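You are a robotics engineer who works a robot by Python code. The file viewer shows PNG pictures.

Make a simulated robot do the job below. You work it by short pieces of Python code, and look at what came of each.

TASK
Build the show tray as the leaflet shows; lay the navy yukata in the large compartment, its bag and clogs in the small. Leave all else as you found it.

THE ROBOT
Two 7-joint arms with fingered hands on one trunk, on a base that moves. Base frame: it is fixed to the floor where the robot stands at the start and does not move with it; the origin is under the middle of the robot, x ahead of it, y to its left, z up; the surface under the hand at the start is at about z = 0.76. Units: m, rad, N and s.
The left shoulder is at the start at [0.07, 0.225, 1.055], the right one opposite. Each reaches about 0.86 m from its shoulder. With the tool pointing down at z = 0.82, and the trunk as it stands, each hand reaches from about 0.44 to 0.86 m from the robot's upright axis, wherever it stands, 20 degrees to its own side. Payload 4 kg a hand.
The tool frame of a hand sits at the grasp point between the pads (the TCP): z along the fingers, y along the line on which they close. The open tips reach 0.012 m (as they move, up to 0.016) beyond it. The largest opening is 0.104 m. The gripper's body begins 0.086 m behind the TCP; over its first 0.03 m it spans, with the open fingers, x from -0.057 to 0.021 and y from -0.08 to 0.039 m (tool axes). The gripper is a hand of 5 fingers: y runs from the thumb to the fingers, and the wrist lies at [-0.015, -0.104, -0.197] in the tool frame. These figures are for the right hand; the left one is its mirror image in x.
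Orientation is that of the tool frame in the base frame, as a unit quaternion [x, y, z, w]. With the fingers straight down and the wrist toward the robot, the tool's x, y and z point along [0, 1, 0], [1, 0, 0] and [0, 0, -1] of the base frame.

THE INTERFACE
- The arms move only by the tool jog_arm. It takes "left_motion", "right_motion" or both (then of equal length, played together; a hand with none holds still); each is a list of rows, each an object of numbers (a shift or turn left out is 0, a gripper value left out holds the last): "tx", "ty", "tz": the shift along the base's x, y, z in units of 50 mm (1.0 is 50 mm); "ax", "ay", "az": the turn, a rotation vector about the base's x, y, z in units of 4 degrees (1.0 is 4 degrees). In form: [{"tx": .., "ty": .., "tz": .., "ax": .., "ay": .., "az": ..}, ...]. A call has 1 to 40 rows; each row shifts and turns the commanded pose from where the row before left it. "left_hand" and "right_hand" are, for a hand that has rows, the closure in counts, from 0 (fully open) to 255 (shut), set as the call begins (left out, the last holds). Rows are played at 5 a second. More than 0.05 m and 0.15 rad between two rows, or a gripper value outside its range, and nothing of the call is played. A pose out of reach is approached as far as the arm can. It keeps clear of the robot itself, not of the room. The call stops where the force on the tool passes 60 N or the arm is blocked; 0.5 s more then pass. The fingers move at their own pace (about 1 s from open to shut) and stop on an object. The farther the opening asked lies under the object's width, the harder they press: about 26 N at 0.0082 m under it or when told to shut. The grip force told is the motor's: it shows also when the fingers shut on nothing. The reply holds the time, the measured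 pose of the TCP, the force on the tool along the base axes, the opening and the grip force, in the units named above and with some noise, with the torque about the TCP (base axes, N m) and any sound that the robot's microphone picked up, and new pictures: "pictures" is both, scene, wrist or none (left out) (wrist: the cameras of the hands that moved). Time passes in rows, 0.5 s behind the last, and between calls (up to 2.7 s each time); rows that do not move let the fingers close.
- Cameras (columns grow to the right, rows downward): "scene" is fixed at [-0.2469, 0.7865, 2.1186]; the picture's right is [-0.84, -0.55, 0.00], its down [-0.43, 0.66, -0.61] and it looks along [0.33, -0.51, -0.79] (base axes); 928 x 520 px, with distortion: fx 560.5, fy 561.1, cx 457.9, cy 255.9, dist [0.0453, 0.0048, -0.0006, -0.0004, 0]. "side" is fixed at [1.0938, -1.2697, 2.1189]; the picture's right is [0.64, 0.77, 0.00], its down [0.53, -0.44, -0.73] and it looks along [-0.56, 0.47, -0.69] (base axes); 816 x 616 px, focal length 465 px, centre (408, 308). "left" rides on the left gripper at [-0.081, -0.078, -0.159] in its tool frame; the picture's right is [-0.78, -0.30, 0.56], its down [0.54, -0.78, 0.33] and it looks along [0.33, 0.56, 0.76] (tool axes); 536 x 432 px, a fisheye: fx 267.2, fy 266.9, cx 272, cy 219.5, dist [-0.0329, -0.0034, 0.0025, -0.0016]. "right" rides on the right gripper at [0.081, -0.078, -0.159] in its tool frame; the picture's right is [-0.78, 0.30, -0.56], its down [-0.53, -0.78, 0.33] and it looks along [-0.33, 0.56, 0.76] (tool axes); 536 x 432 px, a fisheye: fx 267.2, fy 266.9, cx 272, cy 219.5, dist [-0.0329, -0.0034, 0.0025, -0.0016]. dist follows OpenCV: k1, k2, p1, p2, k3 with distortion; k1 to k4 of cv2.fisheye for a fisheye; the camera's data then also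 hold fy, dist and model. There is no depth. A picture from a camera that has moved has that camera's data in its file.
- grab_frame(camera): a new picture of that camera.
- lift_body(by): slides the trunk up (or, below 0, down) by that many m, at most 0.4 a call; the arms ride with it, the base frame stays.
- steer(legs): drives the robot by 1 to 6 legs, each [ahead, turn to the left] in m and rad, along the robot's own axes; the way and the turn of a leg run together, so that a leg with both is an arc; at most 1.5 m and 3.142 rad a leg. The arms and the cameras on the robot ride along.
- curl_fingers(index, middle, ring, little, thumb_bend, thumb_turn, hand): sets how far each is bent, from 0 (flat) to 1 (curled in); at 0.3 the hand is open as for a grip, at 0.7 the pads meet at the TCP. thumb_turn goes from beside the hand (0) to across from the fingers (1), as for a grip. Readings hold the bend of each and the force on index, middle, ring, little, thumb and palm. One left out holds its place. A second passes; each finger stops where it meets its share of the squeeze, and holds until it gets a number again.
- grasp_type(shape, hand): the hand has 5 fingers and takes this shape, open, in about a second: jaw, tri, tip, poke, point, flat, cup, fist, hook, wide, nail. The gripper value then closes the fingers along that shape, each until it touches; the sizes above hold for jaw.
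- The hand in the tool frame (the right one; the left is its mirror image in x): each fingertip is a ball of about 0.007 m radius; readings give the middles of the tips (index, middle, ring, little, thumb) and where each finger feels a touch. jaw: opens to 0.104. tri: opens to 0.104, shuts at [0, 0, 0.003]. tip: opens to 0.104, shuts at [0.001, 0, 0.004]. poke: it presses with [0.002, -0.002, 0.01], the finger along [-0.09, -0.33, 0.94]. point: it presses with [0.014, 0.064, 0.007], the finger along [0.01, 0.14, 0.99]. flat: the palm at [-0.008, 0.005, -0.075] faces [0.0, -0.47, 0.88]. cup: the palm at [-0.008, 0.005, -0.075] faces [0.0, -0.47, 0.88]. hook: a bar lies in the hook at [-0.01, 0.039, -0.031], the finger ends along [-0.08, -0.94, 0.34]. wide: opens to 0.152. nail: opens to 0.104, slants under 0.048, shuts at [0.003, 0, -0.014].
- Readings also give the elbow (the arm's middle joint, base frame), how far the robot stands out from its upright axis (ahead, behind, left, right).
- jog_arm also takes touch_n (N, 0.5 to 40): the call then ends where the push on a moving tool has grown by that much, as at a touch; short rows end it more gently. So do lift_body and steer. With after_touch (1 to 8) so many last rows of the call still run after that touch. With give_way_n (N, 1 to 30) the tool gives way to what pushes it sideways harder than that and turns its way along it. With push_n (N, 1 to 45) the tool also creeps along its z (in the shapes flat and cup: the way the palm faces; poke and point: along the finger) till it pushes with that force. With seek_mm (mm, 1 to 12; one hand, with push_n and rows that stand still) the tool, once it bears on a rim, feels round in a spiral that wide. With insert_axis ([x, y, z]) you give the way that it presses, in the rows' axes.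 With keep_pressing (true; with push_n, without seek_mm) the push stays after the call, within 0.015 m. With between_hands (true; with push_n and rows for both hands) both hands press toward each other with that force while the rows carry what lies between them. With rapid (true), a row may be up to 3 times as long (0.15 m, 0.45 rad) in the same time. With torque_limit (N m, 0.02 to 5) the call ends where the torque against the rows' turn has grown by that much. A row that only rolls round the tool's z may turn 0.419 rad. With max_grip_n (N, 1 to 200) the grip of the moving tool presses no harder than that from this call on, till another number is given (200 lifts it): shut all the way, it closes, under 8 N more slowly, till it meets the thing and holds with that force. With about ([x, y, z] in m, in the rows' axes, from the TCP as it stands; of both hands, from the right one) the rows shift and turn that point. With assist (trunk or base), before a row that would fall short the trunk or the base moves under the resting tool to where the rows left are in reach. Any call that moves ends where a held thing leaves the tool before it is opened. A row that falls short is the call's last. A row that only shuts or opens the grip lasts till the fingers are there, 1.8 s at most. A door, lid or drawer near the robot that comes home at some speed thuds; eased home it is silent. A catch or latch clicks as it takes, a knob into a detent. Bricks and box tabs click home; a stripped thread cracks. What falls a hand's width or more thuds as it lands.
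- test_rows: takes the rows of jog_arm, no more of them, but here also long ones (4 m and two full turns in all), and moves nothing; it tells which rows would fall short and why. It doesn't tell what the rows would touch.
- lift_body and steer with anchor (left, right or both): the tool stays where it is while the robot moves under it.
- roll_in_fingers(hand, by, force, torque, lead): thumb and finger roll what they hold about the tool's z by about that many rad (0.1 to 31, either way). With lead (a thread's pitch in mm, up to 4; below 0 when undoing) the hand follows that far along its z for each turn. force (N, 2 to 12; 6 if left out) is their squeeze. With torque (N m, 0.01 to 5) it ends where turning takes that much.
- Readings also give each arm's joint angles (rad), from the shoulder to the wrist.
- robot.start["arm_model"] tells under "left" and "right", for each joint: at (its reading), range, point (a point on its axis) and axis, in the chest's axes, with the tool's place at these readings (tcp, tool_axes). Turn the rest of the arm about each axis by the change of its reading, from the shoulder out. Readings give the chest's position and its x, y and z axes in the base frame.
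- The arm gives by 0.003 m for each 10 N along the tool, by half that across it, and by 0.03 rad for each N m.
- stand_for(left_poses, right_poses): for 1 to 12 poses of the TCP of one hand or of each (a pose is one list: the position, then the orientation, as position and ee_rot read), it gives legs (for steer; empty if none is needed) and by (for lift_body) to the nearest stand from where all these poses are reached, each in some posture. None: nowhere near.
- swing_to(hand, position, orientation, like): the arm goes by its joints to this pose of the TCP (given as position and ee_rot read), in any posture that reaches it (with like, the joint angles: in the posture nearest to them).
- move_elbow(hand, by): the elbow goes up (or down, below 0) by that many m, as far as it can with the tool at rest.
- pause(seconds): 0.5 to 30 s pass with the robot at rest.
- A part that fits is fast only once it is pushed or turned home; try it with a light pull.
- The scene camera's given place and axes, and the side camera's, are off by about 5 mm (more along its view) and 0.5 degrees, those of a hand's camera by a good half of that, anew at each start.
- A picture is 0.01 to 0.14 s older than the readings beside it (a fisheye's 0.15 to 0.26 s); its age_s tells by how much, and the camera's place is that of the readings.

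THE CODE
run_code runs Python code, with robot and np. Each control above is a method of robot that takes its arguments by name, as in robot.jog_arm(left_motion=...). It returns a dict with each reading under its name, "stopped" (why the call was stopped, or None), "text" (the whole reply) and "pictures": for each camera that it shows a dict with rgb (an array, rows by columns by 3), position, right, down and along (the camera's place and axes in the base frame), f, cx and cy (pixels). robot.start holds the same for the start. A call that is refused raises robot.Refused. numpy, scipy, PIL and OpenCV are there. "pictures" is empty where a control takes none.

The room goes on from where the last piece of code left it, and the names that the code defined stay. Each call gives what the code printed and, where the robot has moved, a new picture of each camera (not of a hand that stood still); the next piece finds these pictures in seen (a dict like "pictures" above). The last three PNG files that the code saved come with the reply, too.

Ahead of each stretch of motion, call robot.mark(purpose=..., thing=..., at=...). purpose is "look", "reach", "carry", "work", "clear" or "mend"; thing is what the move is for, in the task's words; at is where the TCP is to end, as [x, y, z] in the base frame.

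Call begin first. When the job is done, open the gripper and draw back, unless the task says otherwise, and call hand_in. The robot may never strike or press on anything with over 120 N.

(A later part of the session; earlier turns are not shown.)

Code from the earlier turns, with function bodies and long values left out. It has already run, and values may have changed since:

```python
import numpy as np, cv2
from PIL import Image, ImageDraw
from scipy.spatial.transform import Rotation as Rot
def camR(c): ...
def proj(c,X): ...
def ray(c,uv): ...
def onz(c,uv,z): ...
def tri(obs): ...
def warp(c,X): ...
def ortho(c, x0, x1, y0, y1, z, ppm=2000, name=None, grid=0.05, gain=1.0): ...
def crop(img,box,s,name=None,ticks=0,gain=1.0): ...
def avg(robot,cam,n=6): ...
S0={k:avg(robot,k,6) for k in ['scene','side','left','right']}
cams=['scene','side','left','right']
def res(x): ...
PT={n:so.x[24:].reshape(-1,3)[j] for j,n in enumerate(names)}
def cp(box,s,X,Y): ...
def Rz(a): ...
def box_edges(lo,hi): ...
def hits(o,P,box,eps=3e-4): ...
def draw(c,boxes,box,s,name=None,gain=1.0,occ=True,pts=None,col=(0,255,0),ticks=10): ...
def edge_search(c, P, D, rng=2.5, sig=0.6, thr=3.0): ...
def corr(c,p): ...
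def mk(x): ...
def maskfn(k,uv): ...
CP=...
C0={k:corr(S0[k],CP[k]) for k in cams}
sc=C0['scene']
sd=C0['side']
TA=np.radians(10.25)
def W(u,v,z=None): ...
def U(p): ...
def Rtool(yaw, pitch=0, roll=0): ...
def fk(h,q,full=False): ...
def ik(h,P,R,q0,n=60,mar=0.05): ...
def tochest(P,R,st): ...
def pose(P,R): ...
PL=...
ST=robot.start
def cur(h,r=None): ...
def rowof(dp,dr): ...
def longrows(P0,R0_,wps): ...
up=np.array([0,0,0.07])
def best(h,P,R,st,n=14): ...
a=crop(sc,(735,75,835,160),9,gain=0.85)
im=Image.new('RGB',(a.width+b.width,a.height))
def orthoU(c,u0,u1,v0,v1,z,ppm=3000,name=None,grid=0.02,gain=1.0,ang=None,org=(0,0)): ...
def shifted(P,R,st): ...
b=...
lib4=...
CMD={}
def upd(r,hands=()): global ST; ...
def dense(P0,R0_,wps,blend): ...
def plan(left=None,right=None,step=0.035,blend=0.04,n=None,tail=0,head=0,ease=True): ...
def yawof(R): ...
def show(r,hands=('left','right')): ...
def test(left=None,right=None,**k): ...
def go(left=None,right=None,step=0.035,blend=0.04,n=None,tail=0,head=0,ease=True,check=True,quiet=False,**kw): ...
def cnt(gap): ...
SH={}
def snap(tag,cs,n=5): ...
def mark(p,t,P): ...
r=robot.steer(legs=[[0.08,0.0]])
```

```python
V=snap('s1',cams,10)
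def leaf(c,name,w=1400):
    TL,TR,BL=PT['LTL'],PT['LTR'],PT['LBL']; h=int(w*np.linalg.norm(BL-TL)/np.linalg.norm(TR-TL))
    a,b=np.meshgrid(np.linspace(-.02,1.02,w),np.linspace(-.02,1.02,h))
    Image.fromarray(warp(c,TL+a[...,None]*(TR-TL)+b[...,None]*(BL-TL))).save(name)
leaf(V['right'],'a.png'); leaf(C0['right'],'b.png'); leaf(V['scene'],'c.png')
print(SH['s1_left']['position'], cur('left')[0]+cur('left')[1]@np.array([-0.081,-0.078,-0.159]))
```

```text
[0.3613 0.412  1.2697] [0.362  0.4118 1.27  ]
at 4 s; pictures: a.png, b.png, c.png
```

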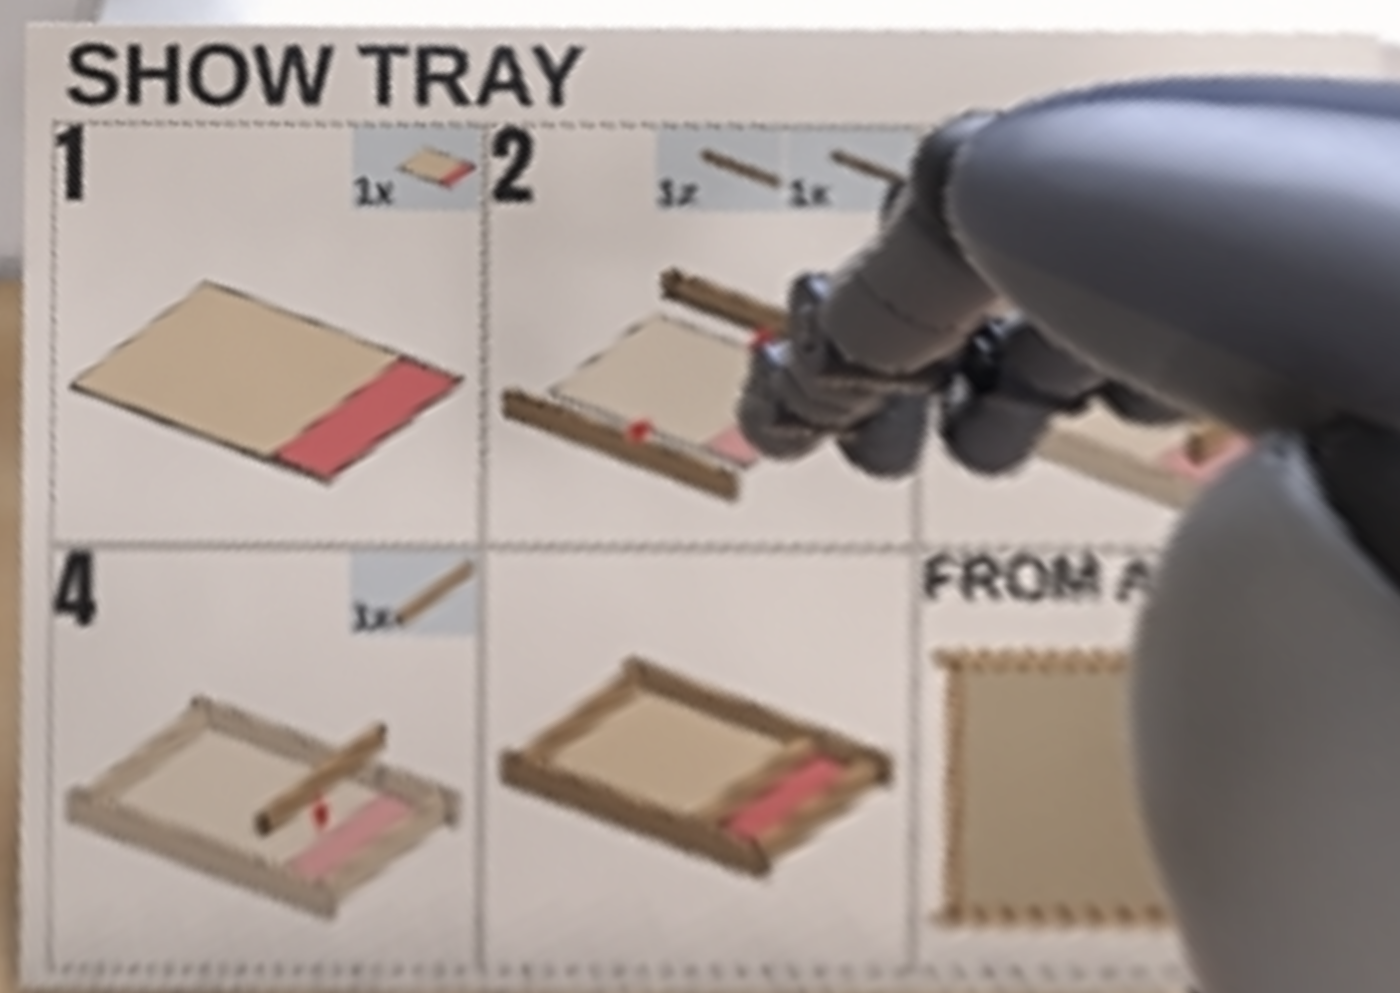

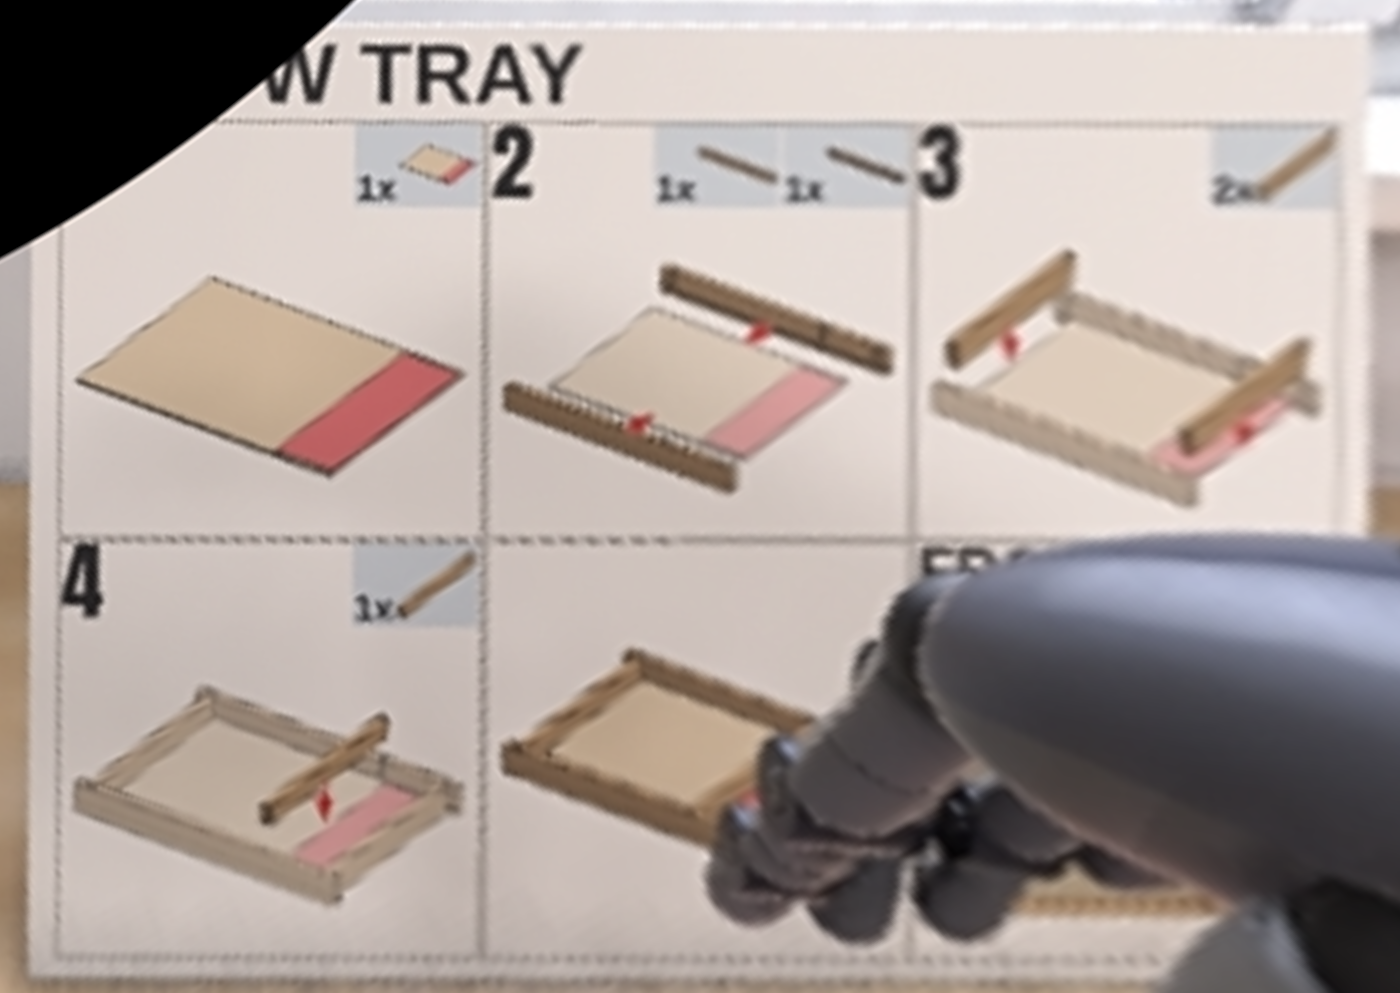

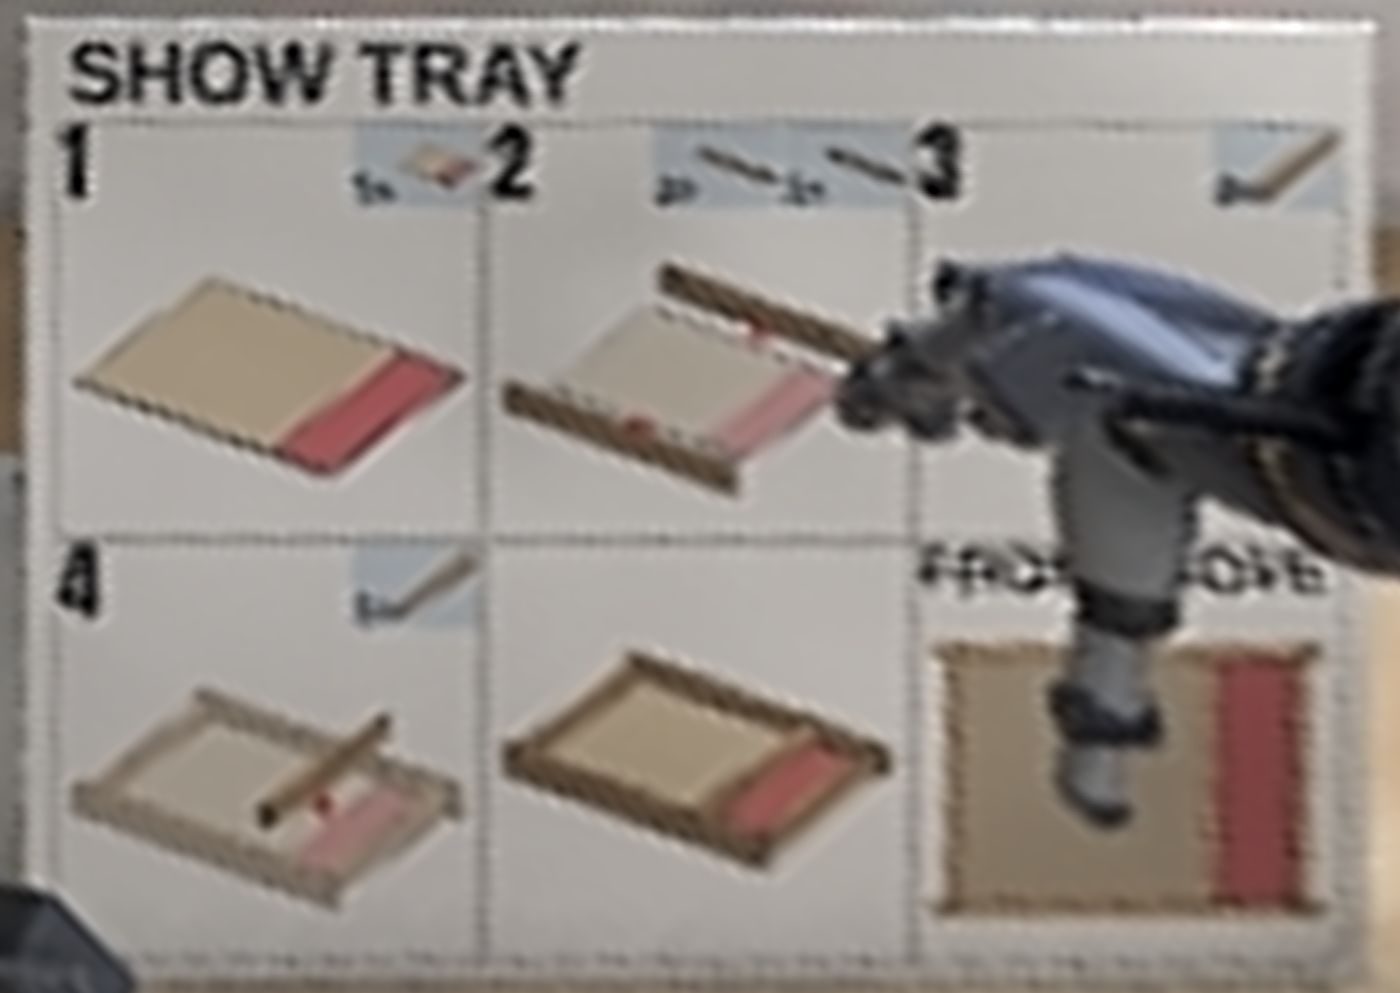

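```python
Pl=W(.598,-.022,.80)
wl=[(W(.585,0.0,.88),Rtool(10.25)),(Pl,Rtool(10.25))]
wr=[(W(.56,-.25,.97),Rtool(30)),(W(.50,-.27,.87),Rtool(50))]
print(test(wl,wr))
mark('reach','navy yukata',Pl)
r=go(wl,wr,left_hand=cnt(0.045),right_hand=255,tail=1)
print(r['left_fingertips'],r['right_fingertips'])
V=snap('s2',cams,6)
```

```text
every row is in reach
  > left joints allow a turn about the tool's z of: [4.014, -0.698]
  > right joints allow a turn about the tool's z of: [2.443, -3.316]
left uvz [ 0.5992 -0.0231  0.7975] yaw 10.30 err mm [ 1.2 -1.1 -2.5] rot [0.25 0.06 0.05] F [-0.2  0.4 -0.5] M [-0.02 -0.05  0.01] gap 0.0449 grip 0.0 [0.1, 0.1, 0.0, 0.0, 0.0, 0.0] elbow [0.39 0.28 0.93]
right uvz [ 0.4986 -0.269   0.8692] yaw 49.65 err mm [-1.4  1.  -0.8] rot [ 0.    0.   -0.35] F [-0.6  0.9  0.6] M [-0.   -0.02 -0.01] gap 0.0 grip 26.2 [0.0, 0.0, 0.1, 0.0, 0.0, 0.0] elbow [ 0.2  -0.55  1.08]
t 8.4 base [0.0828, -0.0009, 0.001] chest z 1.1754
[[-0.0064, 0.0291, 0.0038], [0.0108, 0.0292, 0.0027], [0.0272, 0.0297, -0.0011], [0.042, 0.0327, -0.0125], [0.0001, -0.0305, 0.0039]] [[0.0053, 0.004, 0.0045], [-0.0111, 0.0015, 0.0036], [-0.0272, 0.0037, -0.0002], [-0.0425, 0.0423, -0.0122], [-0.0012, -0.0025, 0.0021]]
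at 8 s; pictures: scene, right, left, side
```

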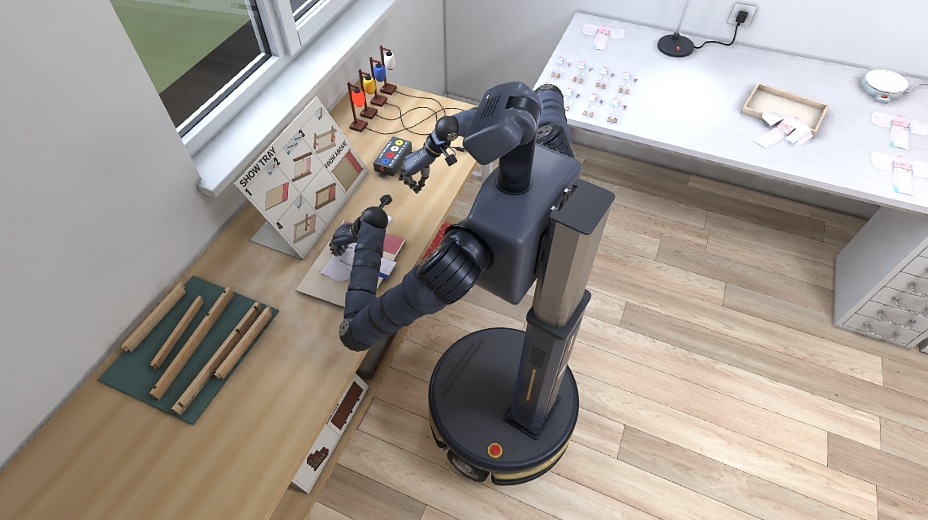

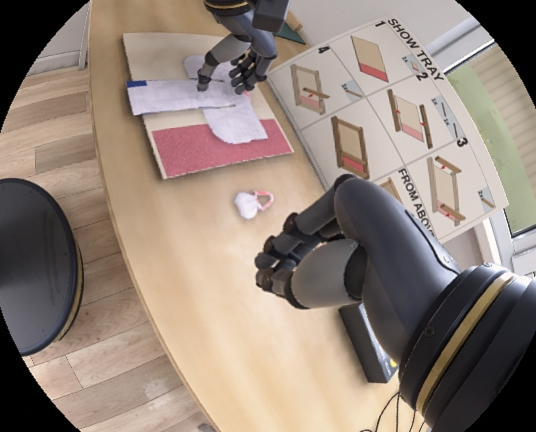

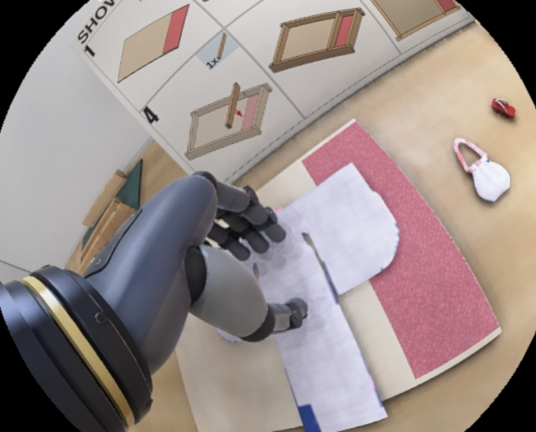

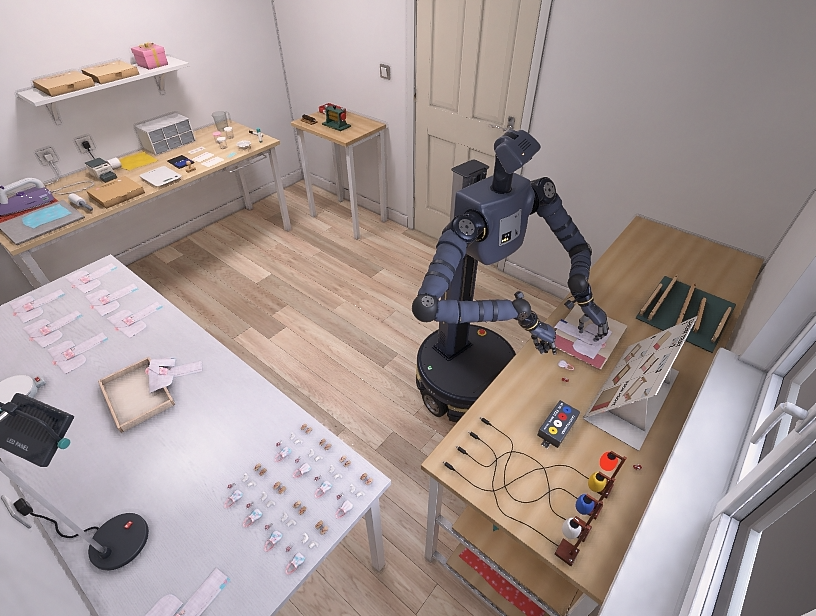

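```python
CMD['left']=(cur('left')[0],Rtool(10.25)); CMD['right']=cur('right')
Z=rowof(np.zeros(3),np.zeros(3))
mark('reach','navy yukata',W(.598,-.022,.781))
r=go([(W(.598,-.022,.776),Rtool(10.25))],n=5,ease=False,touch_n=2)
print(r['left_fingertips'])
```

```text
STOPPED: stopped in row 5 (left hand): the force on the tool changed by as much as was asked; the commanded pose now lies on the row's line, as far along as the tool got
  > left joints allow a turn about the tool's z of: [4.014, -0.698]
  > stopped in row 5 (left hand): the force on the tool changed by as much as was asked; the commanded pose now lies on the row's line, as far along as the tool got
left uvz [ 0.5971 -0.022   0.7835] yaw 10.30 err mm [-0.9 -0.   7.5] rot [ 0.16 -0.01  0.05] F [ 0.3 -0.4  1.1] M [-0.01 -0.02 -0.01] gap 0.0449 grip 0.0 [0.1, 0.1, 0.0, 0.1, 0.1, 0.0] elbow [0.39 0.28 0.92]
t 10.0 base [0.0828, -0.0009, 0.001] chest z 1.1754
[[-0.0064, 0.0291, 0.0038], [0.0109, 0.0288, 0.0041], [0.0272, 0.0297, -0.0011], [0.042, 0.0327, -0.0125], [0.0001, -0.0305, 0.0039]]
at 10 s; pictures: scene, left, side
```

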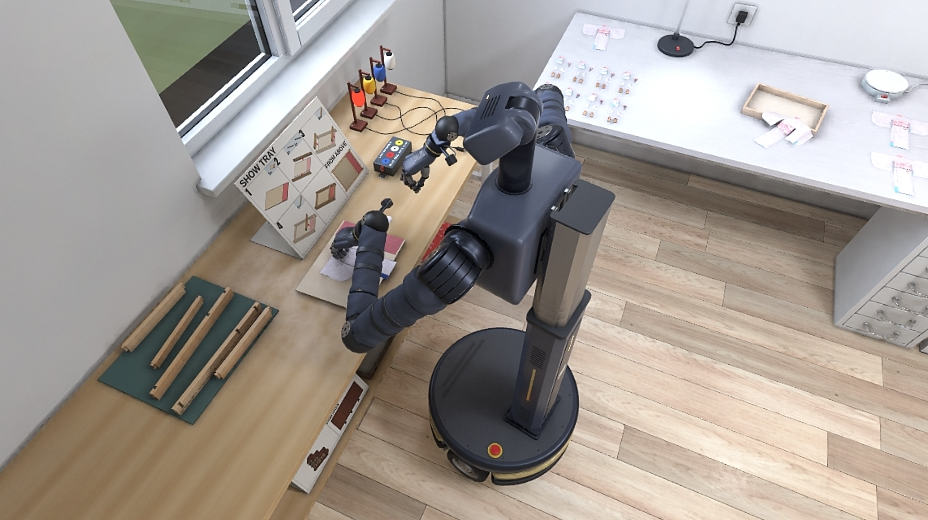

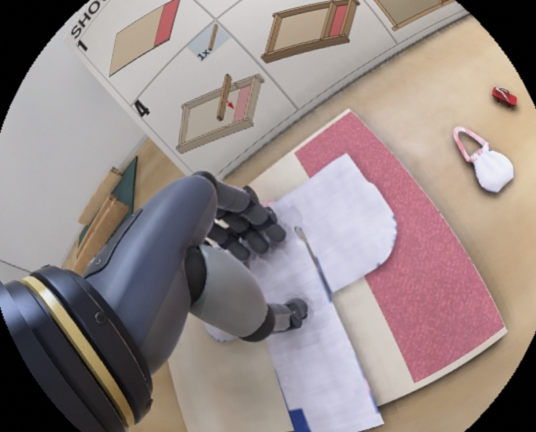

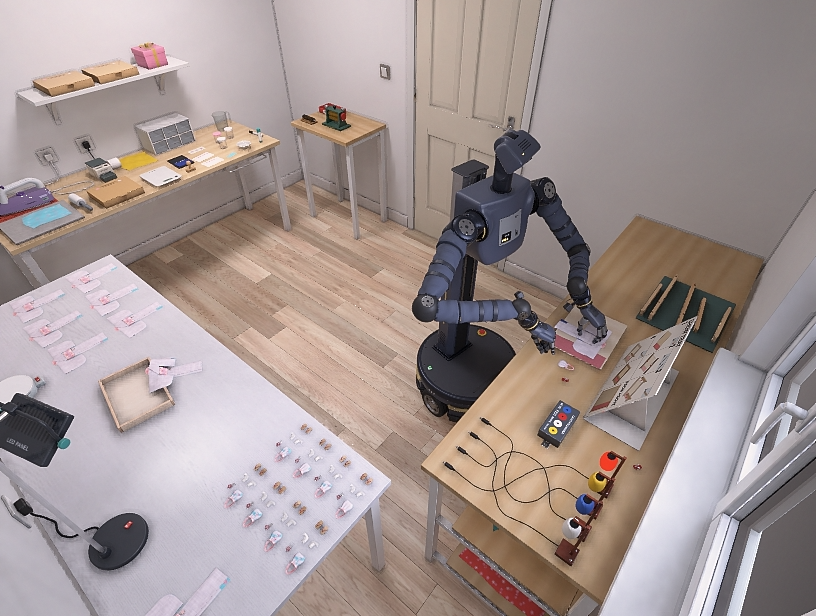

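```python
def still(h,n,**kw):
    r=robot.jog_arm(**{h+'_motion':[Z]*n},**kw); upd(r); show(r,[h])
    if 'push_n' in kw: CMD[h]=(cur(h)[0],CMD[h][1])
    return r
mark('work','navy yukata',W(.598,-.022,.781))
r=still('left',4,push_n=4)
r=still('left',6,push_n=4,left_hand=255)
print(r['left_fingertips'])
V=snap('s3',['left','right'],4)
crop(V['right'],(100,0,330,200),5,'a.png'); crop(V['left'],(160,120,460,432),3.5,'b.png')
```

```text
> left joints allow a turn about the tool's z of: [4.014, -0.698]
left uvz [ 0.5973 -0.022   0.7831] yaw 10.39 err mm [ 0.2 -0.  -0.4] rot [-0.09 -0.07  0.09] F [-0.7  1.   4. ] M [0.02 0.01 0.04] gap 0.0452 grip 0.1 [0.1, 0.0, 0.0, 0.0, 0.0, 0.1] elbow [0.38 0.28 0.92]
t 11.0 base [0.0828, -0.0009, 0.001] chest z 1.1755
  > left joints allow a turn about the tool's z of: [4.014, -0.698]
left uvz [ 0.5987 -0.0235  0.7834] yaw 10.39 err mm [ 1.4 -1.5  0.3] rot [-0.18 -0.15  0.09] F [-0.2 -0.5  4.2] M [-0.01 -0.02  0.01] gap 0.0091 grip 0.0 [0.1, 0.1, 0.0, 0.0, 0.0, 0.1] elbow [0.39 0.28 0.93]
t 12.7 base [0.0828, -0.0009, 0.001] chest z 1.1755
[[-0.0064, 0.0097, 0.0048], [0.0114, 0.0102, 0.003], [0.0274, 0.0058, 0.0014], [0.0424, 0.0073, -0.0125], [-0.0006, -0.0136, 0.0031]]
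at 13 s; pictures: scene, left, side, a.png, b.png
```

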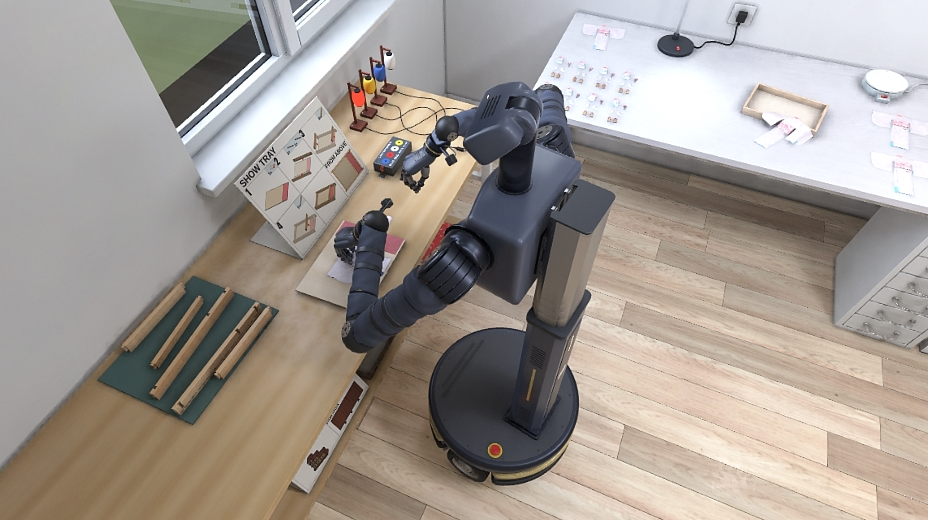

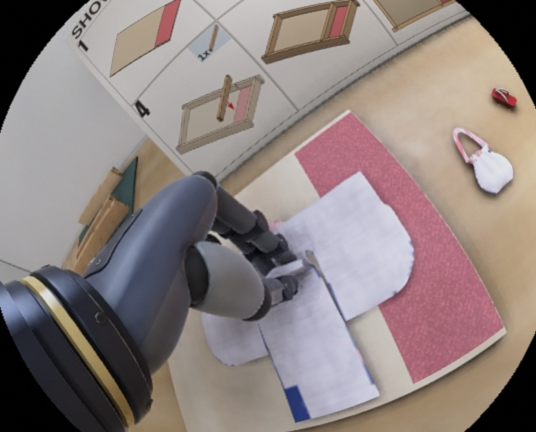

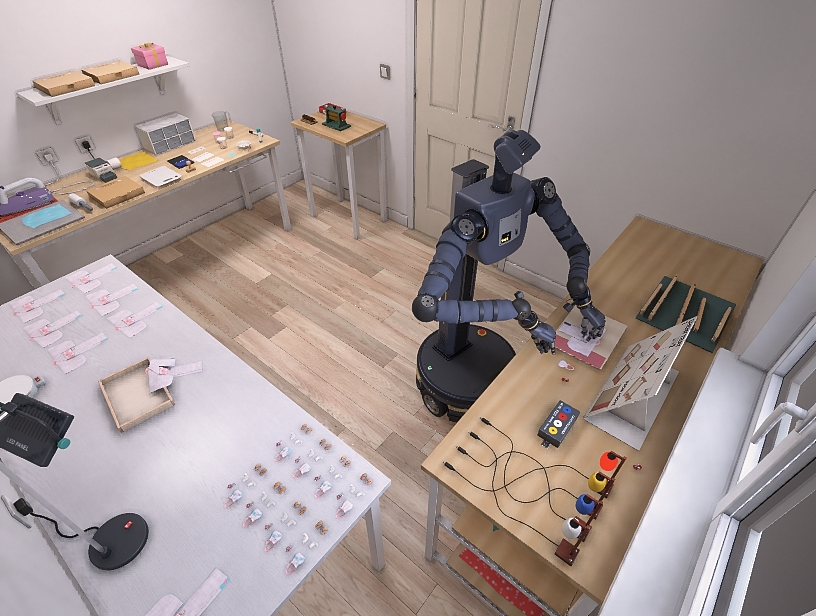

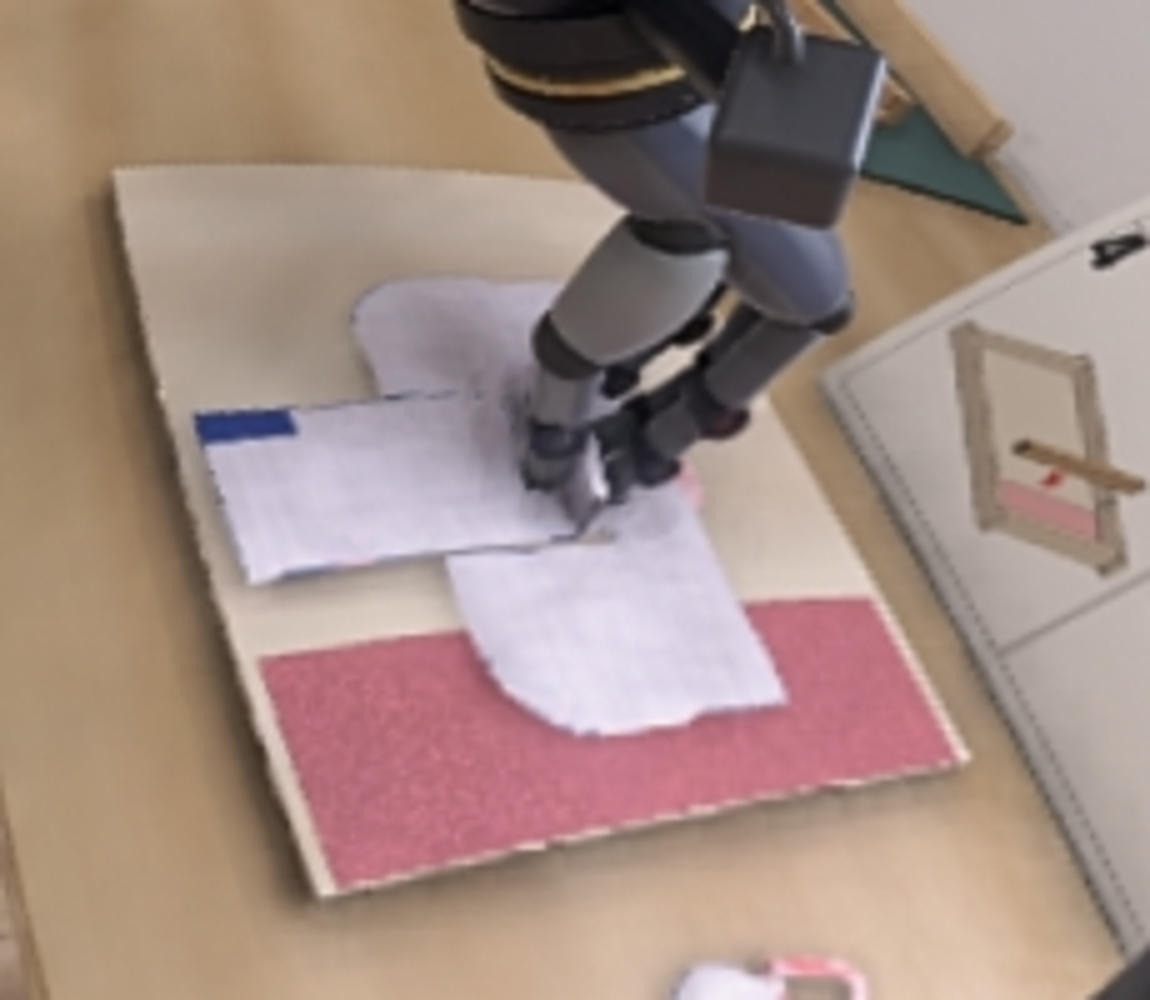

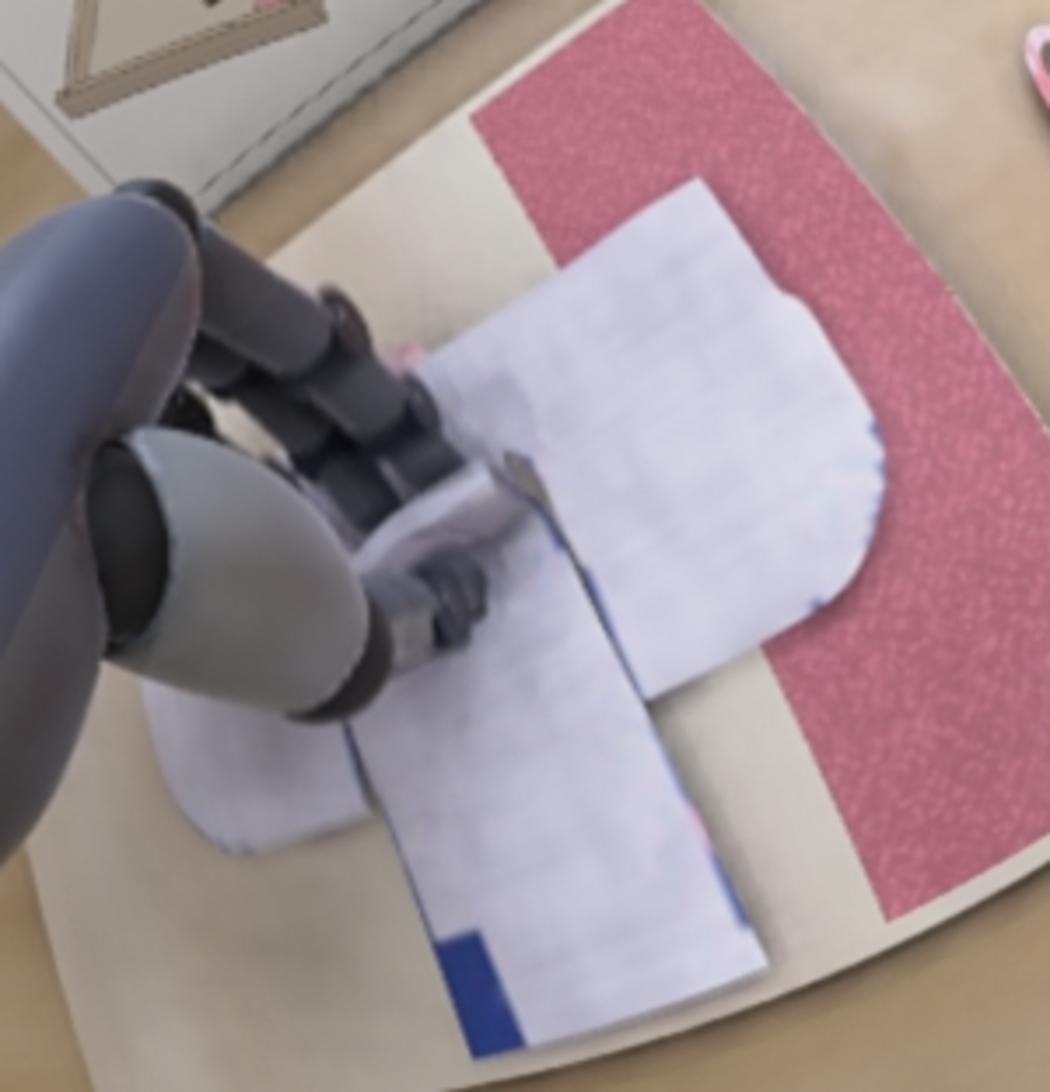

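```python
mark('carry','navy yukata',W(.598,.33,.776))
r=go([(W(.598,-.020,.805),Rtool(10.25)),(W(.598,0.0,.818),Rtool(10.25))],n=6,blend=0.015,tail=1)
print(r['left_fingertips'])
V=snap('s4',['left','right'],4)
crop(V['right'],(100,0,330,200),5,'a.png'); crop(V['left'],(160,120,460,432),3.5,'b.png')
```

```text
> left joints allow a turn about the tool's z of: [4.189, -0.524]
left uvz [0.5968 0.0012 0.8171] yaw 10.39 err mm [-1.2  1.2 -0.9] rot [0.   0.   0.14] F [0.1 0.4 0.5] M [-0.03  0.04  0.02] gap 0.0 grip 25.9 [0.1, 0.0, 0.0, 0.1, 0.0, 0.1] elbow [0.39 0.3  0.93]
t 14.7 base [0.0828, -0.0009, 0.001] chest z 1.1754
[[-0.0074, 0.0064, 0.0055], [0.0122, 0.0037, 0.0035], [0.0282, -0.0008, 0.0011], [0.0421, 0.0026, -0.0117], [0.0013, -0.0077, 0.0045]]
at 15 s; pictures: scene, left, side, a.png, b.png
```

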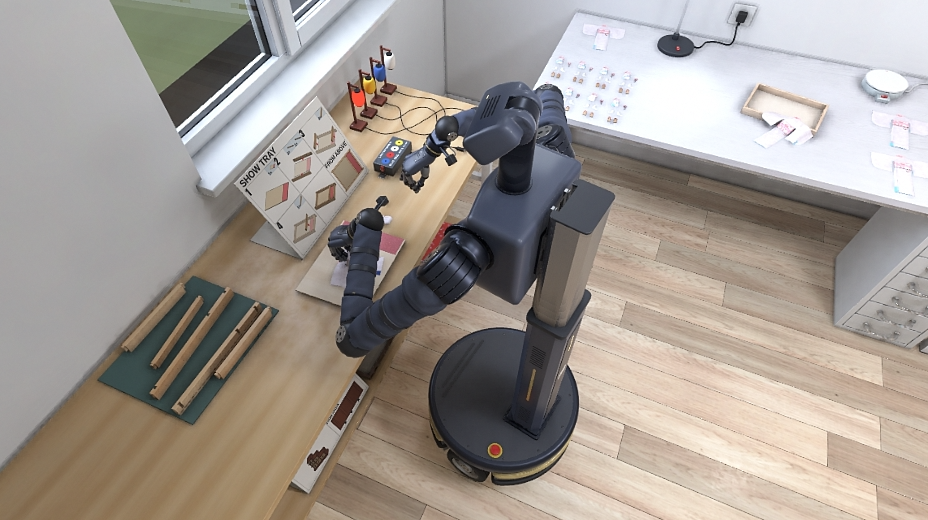

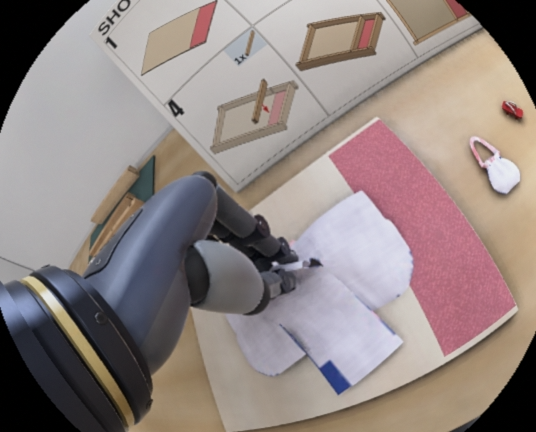

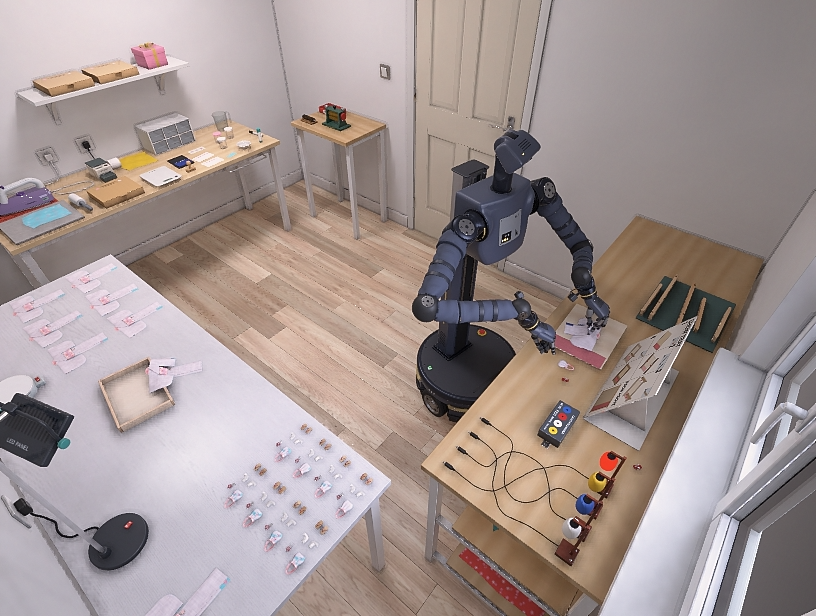

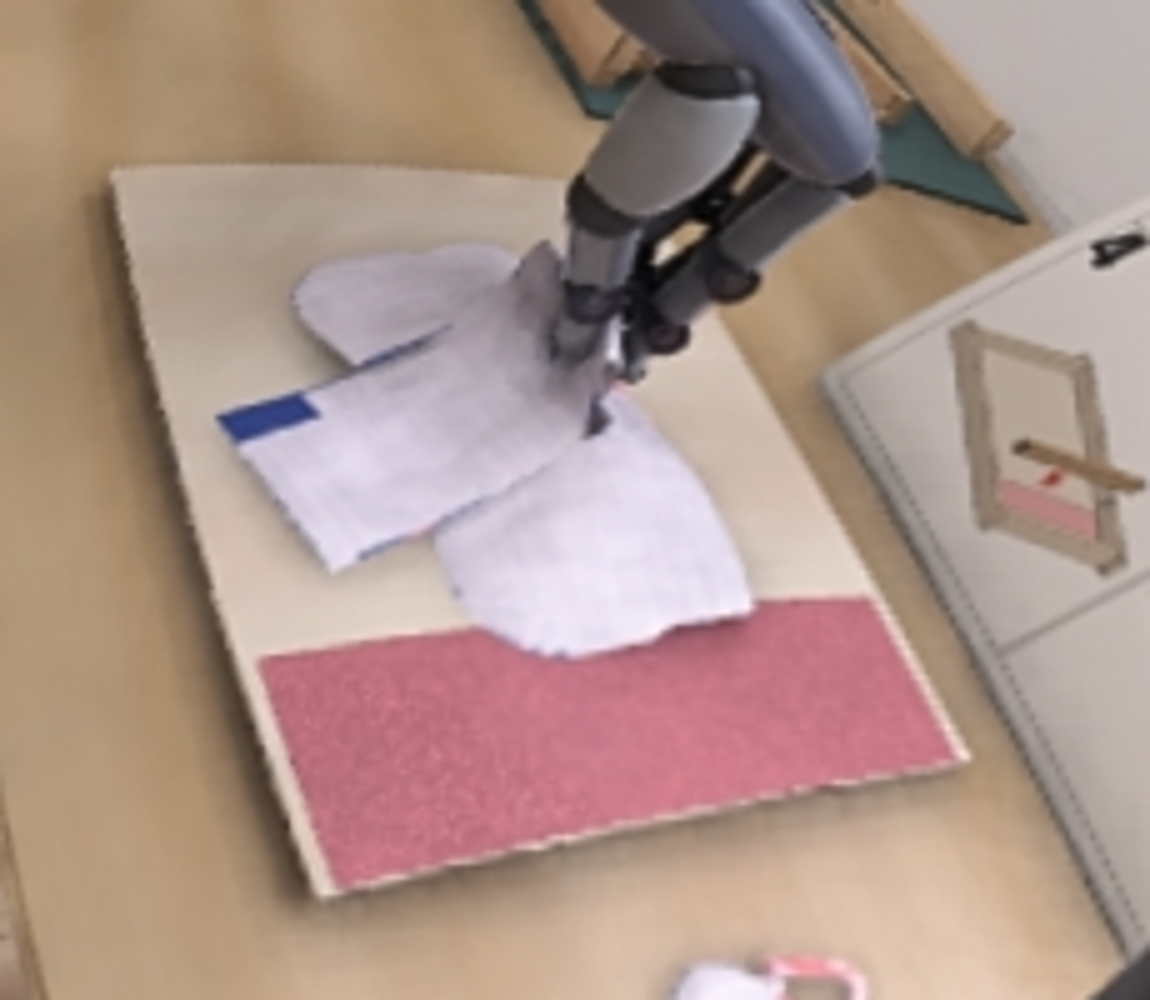

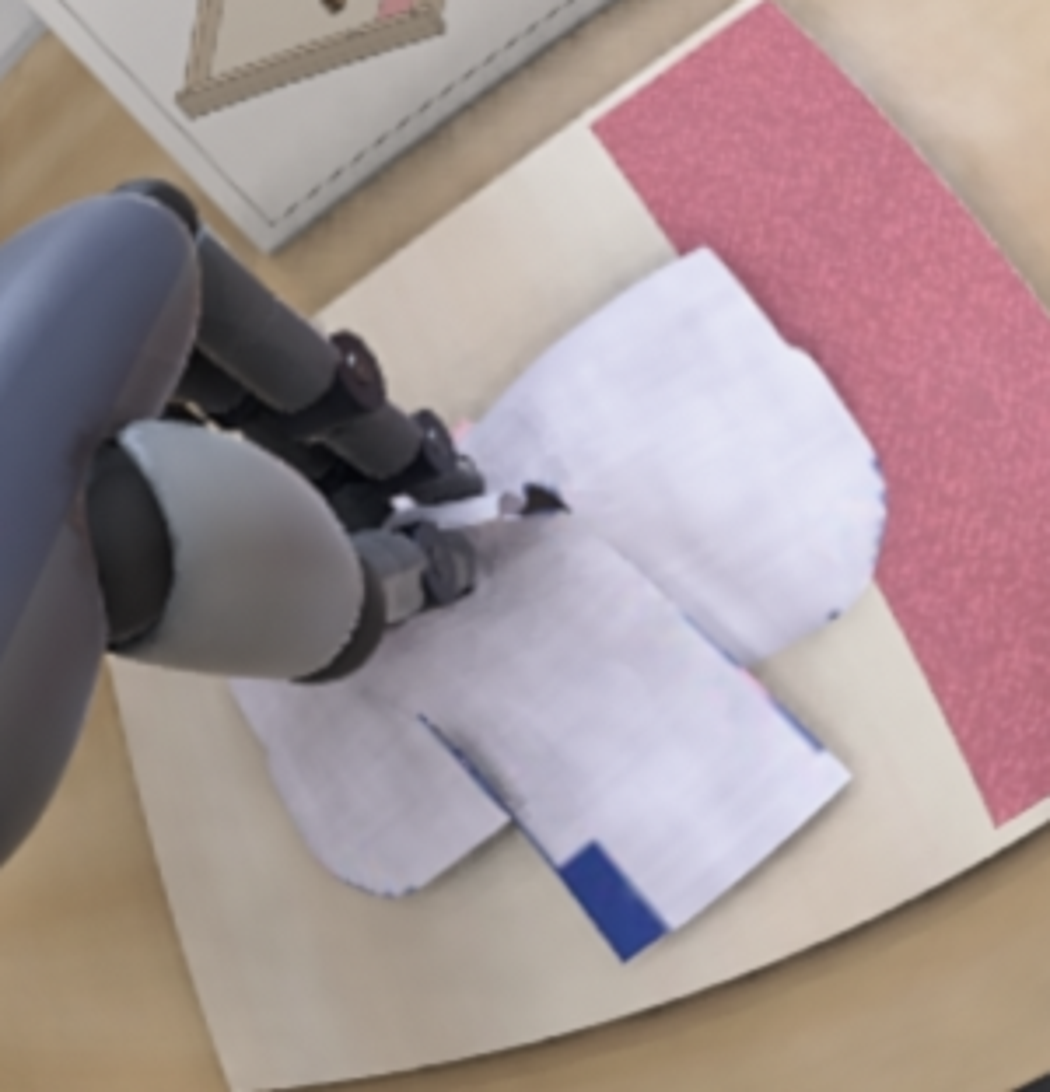

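```python
CMD['left']=(cur('left')[0],Rtool(10.25))
r=go([(W(.598,0.015,.793),Rtool(10.25)),(W(.598,0.14,.790),Rtool(10.25))],step=0.02,blend=0.015)
V=snap('s5',['left','right','scene'],3)
crop(V['right'],(90,0,320,200),5,'a.png'); crop(V['left'],(160,120,460,432),3.5,'b.png')
```

```text
> left joints allow a turn about the tool's z of: [4.014, -0.873]
left uvz [0.5973 0.1401 0.7885] yaw 10.39 err mm [-0.7  0.1 -1.5] rot [0.   0.   0.14] F [-0.2  0.1  0.3] M [ 0.01 -0.    0.  ] gap 0.0 grip 25.6 [0.0, 0.1, 0.0, 0.1, 0.1, 0.1] elbow [0.33 0.42 0.97]
t 17.1 base [0.0828, -0.0009, 0.001] chest z 1.176
at 17 s; pictures: scene, left, side, a.png, b.png
```

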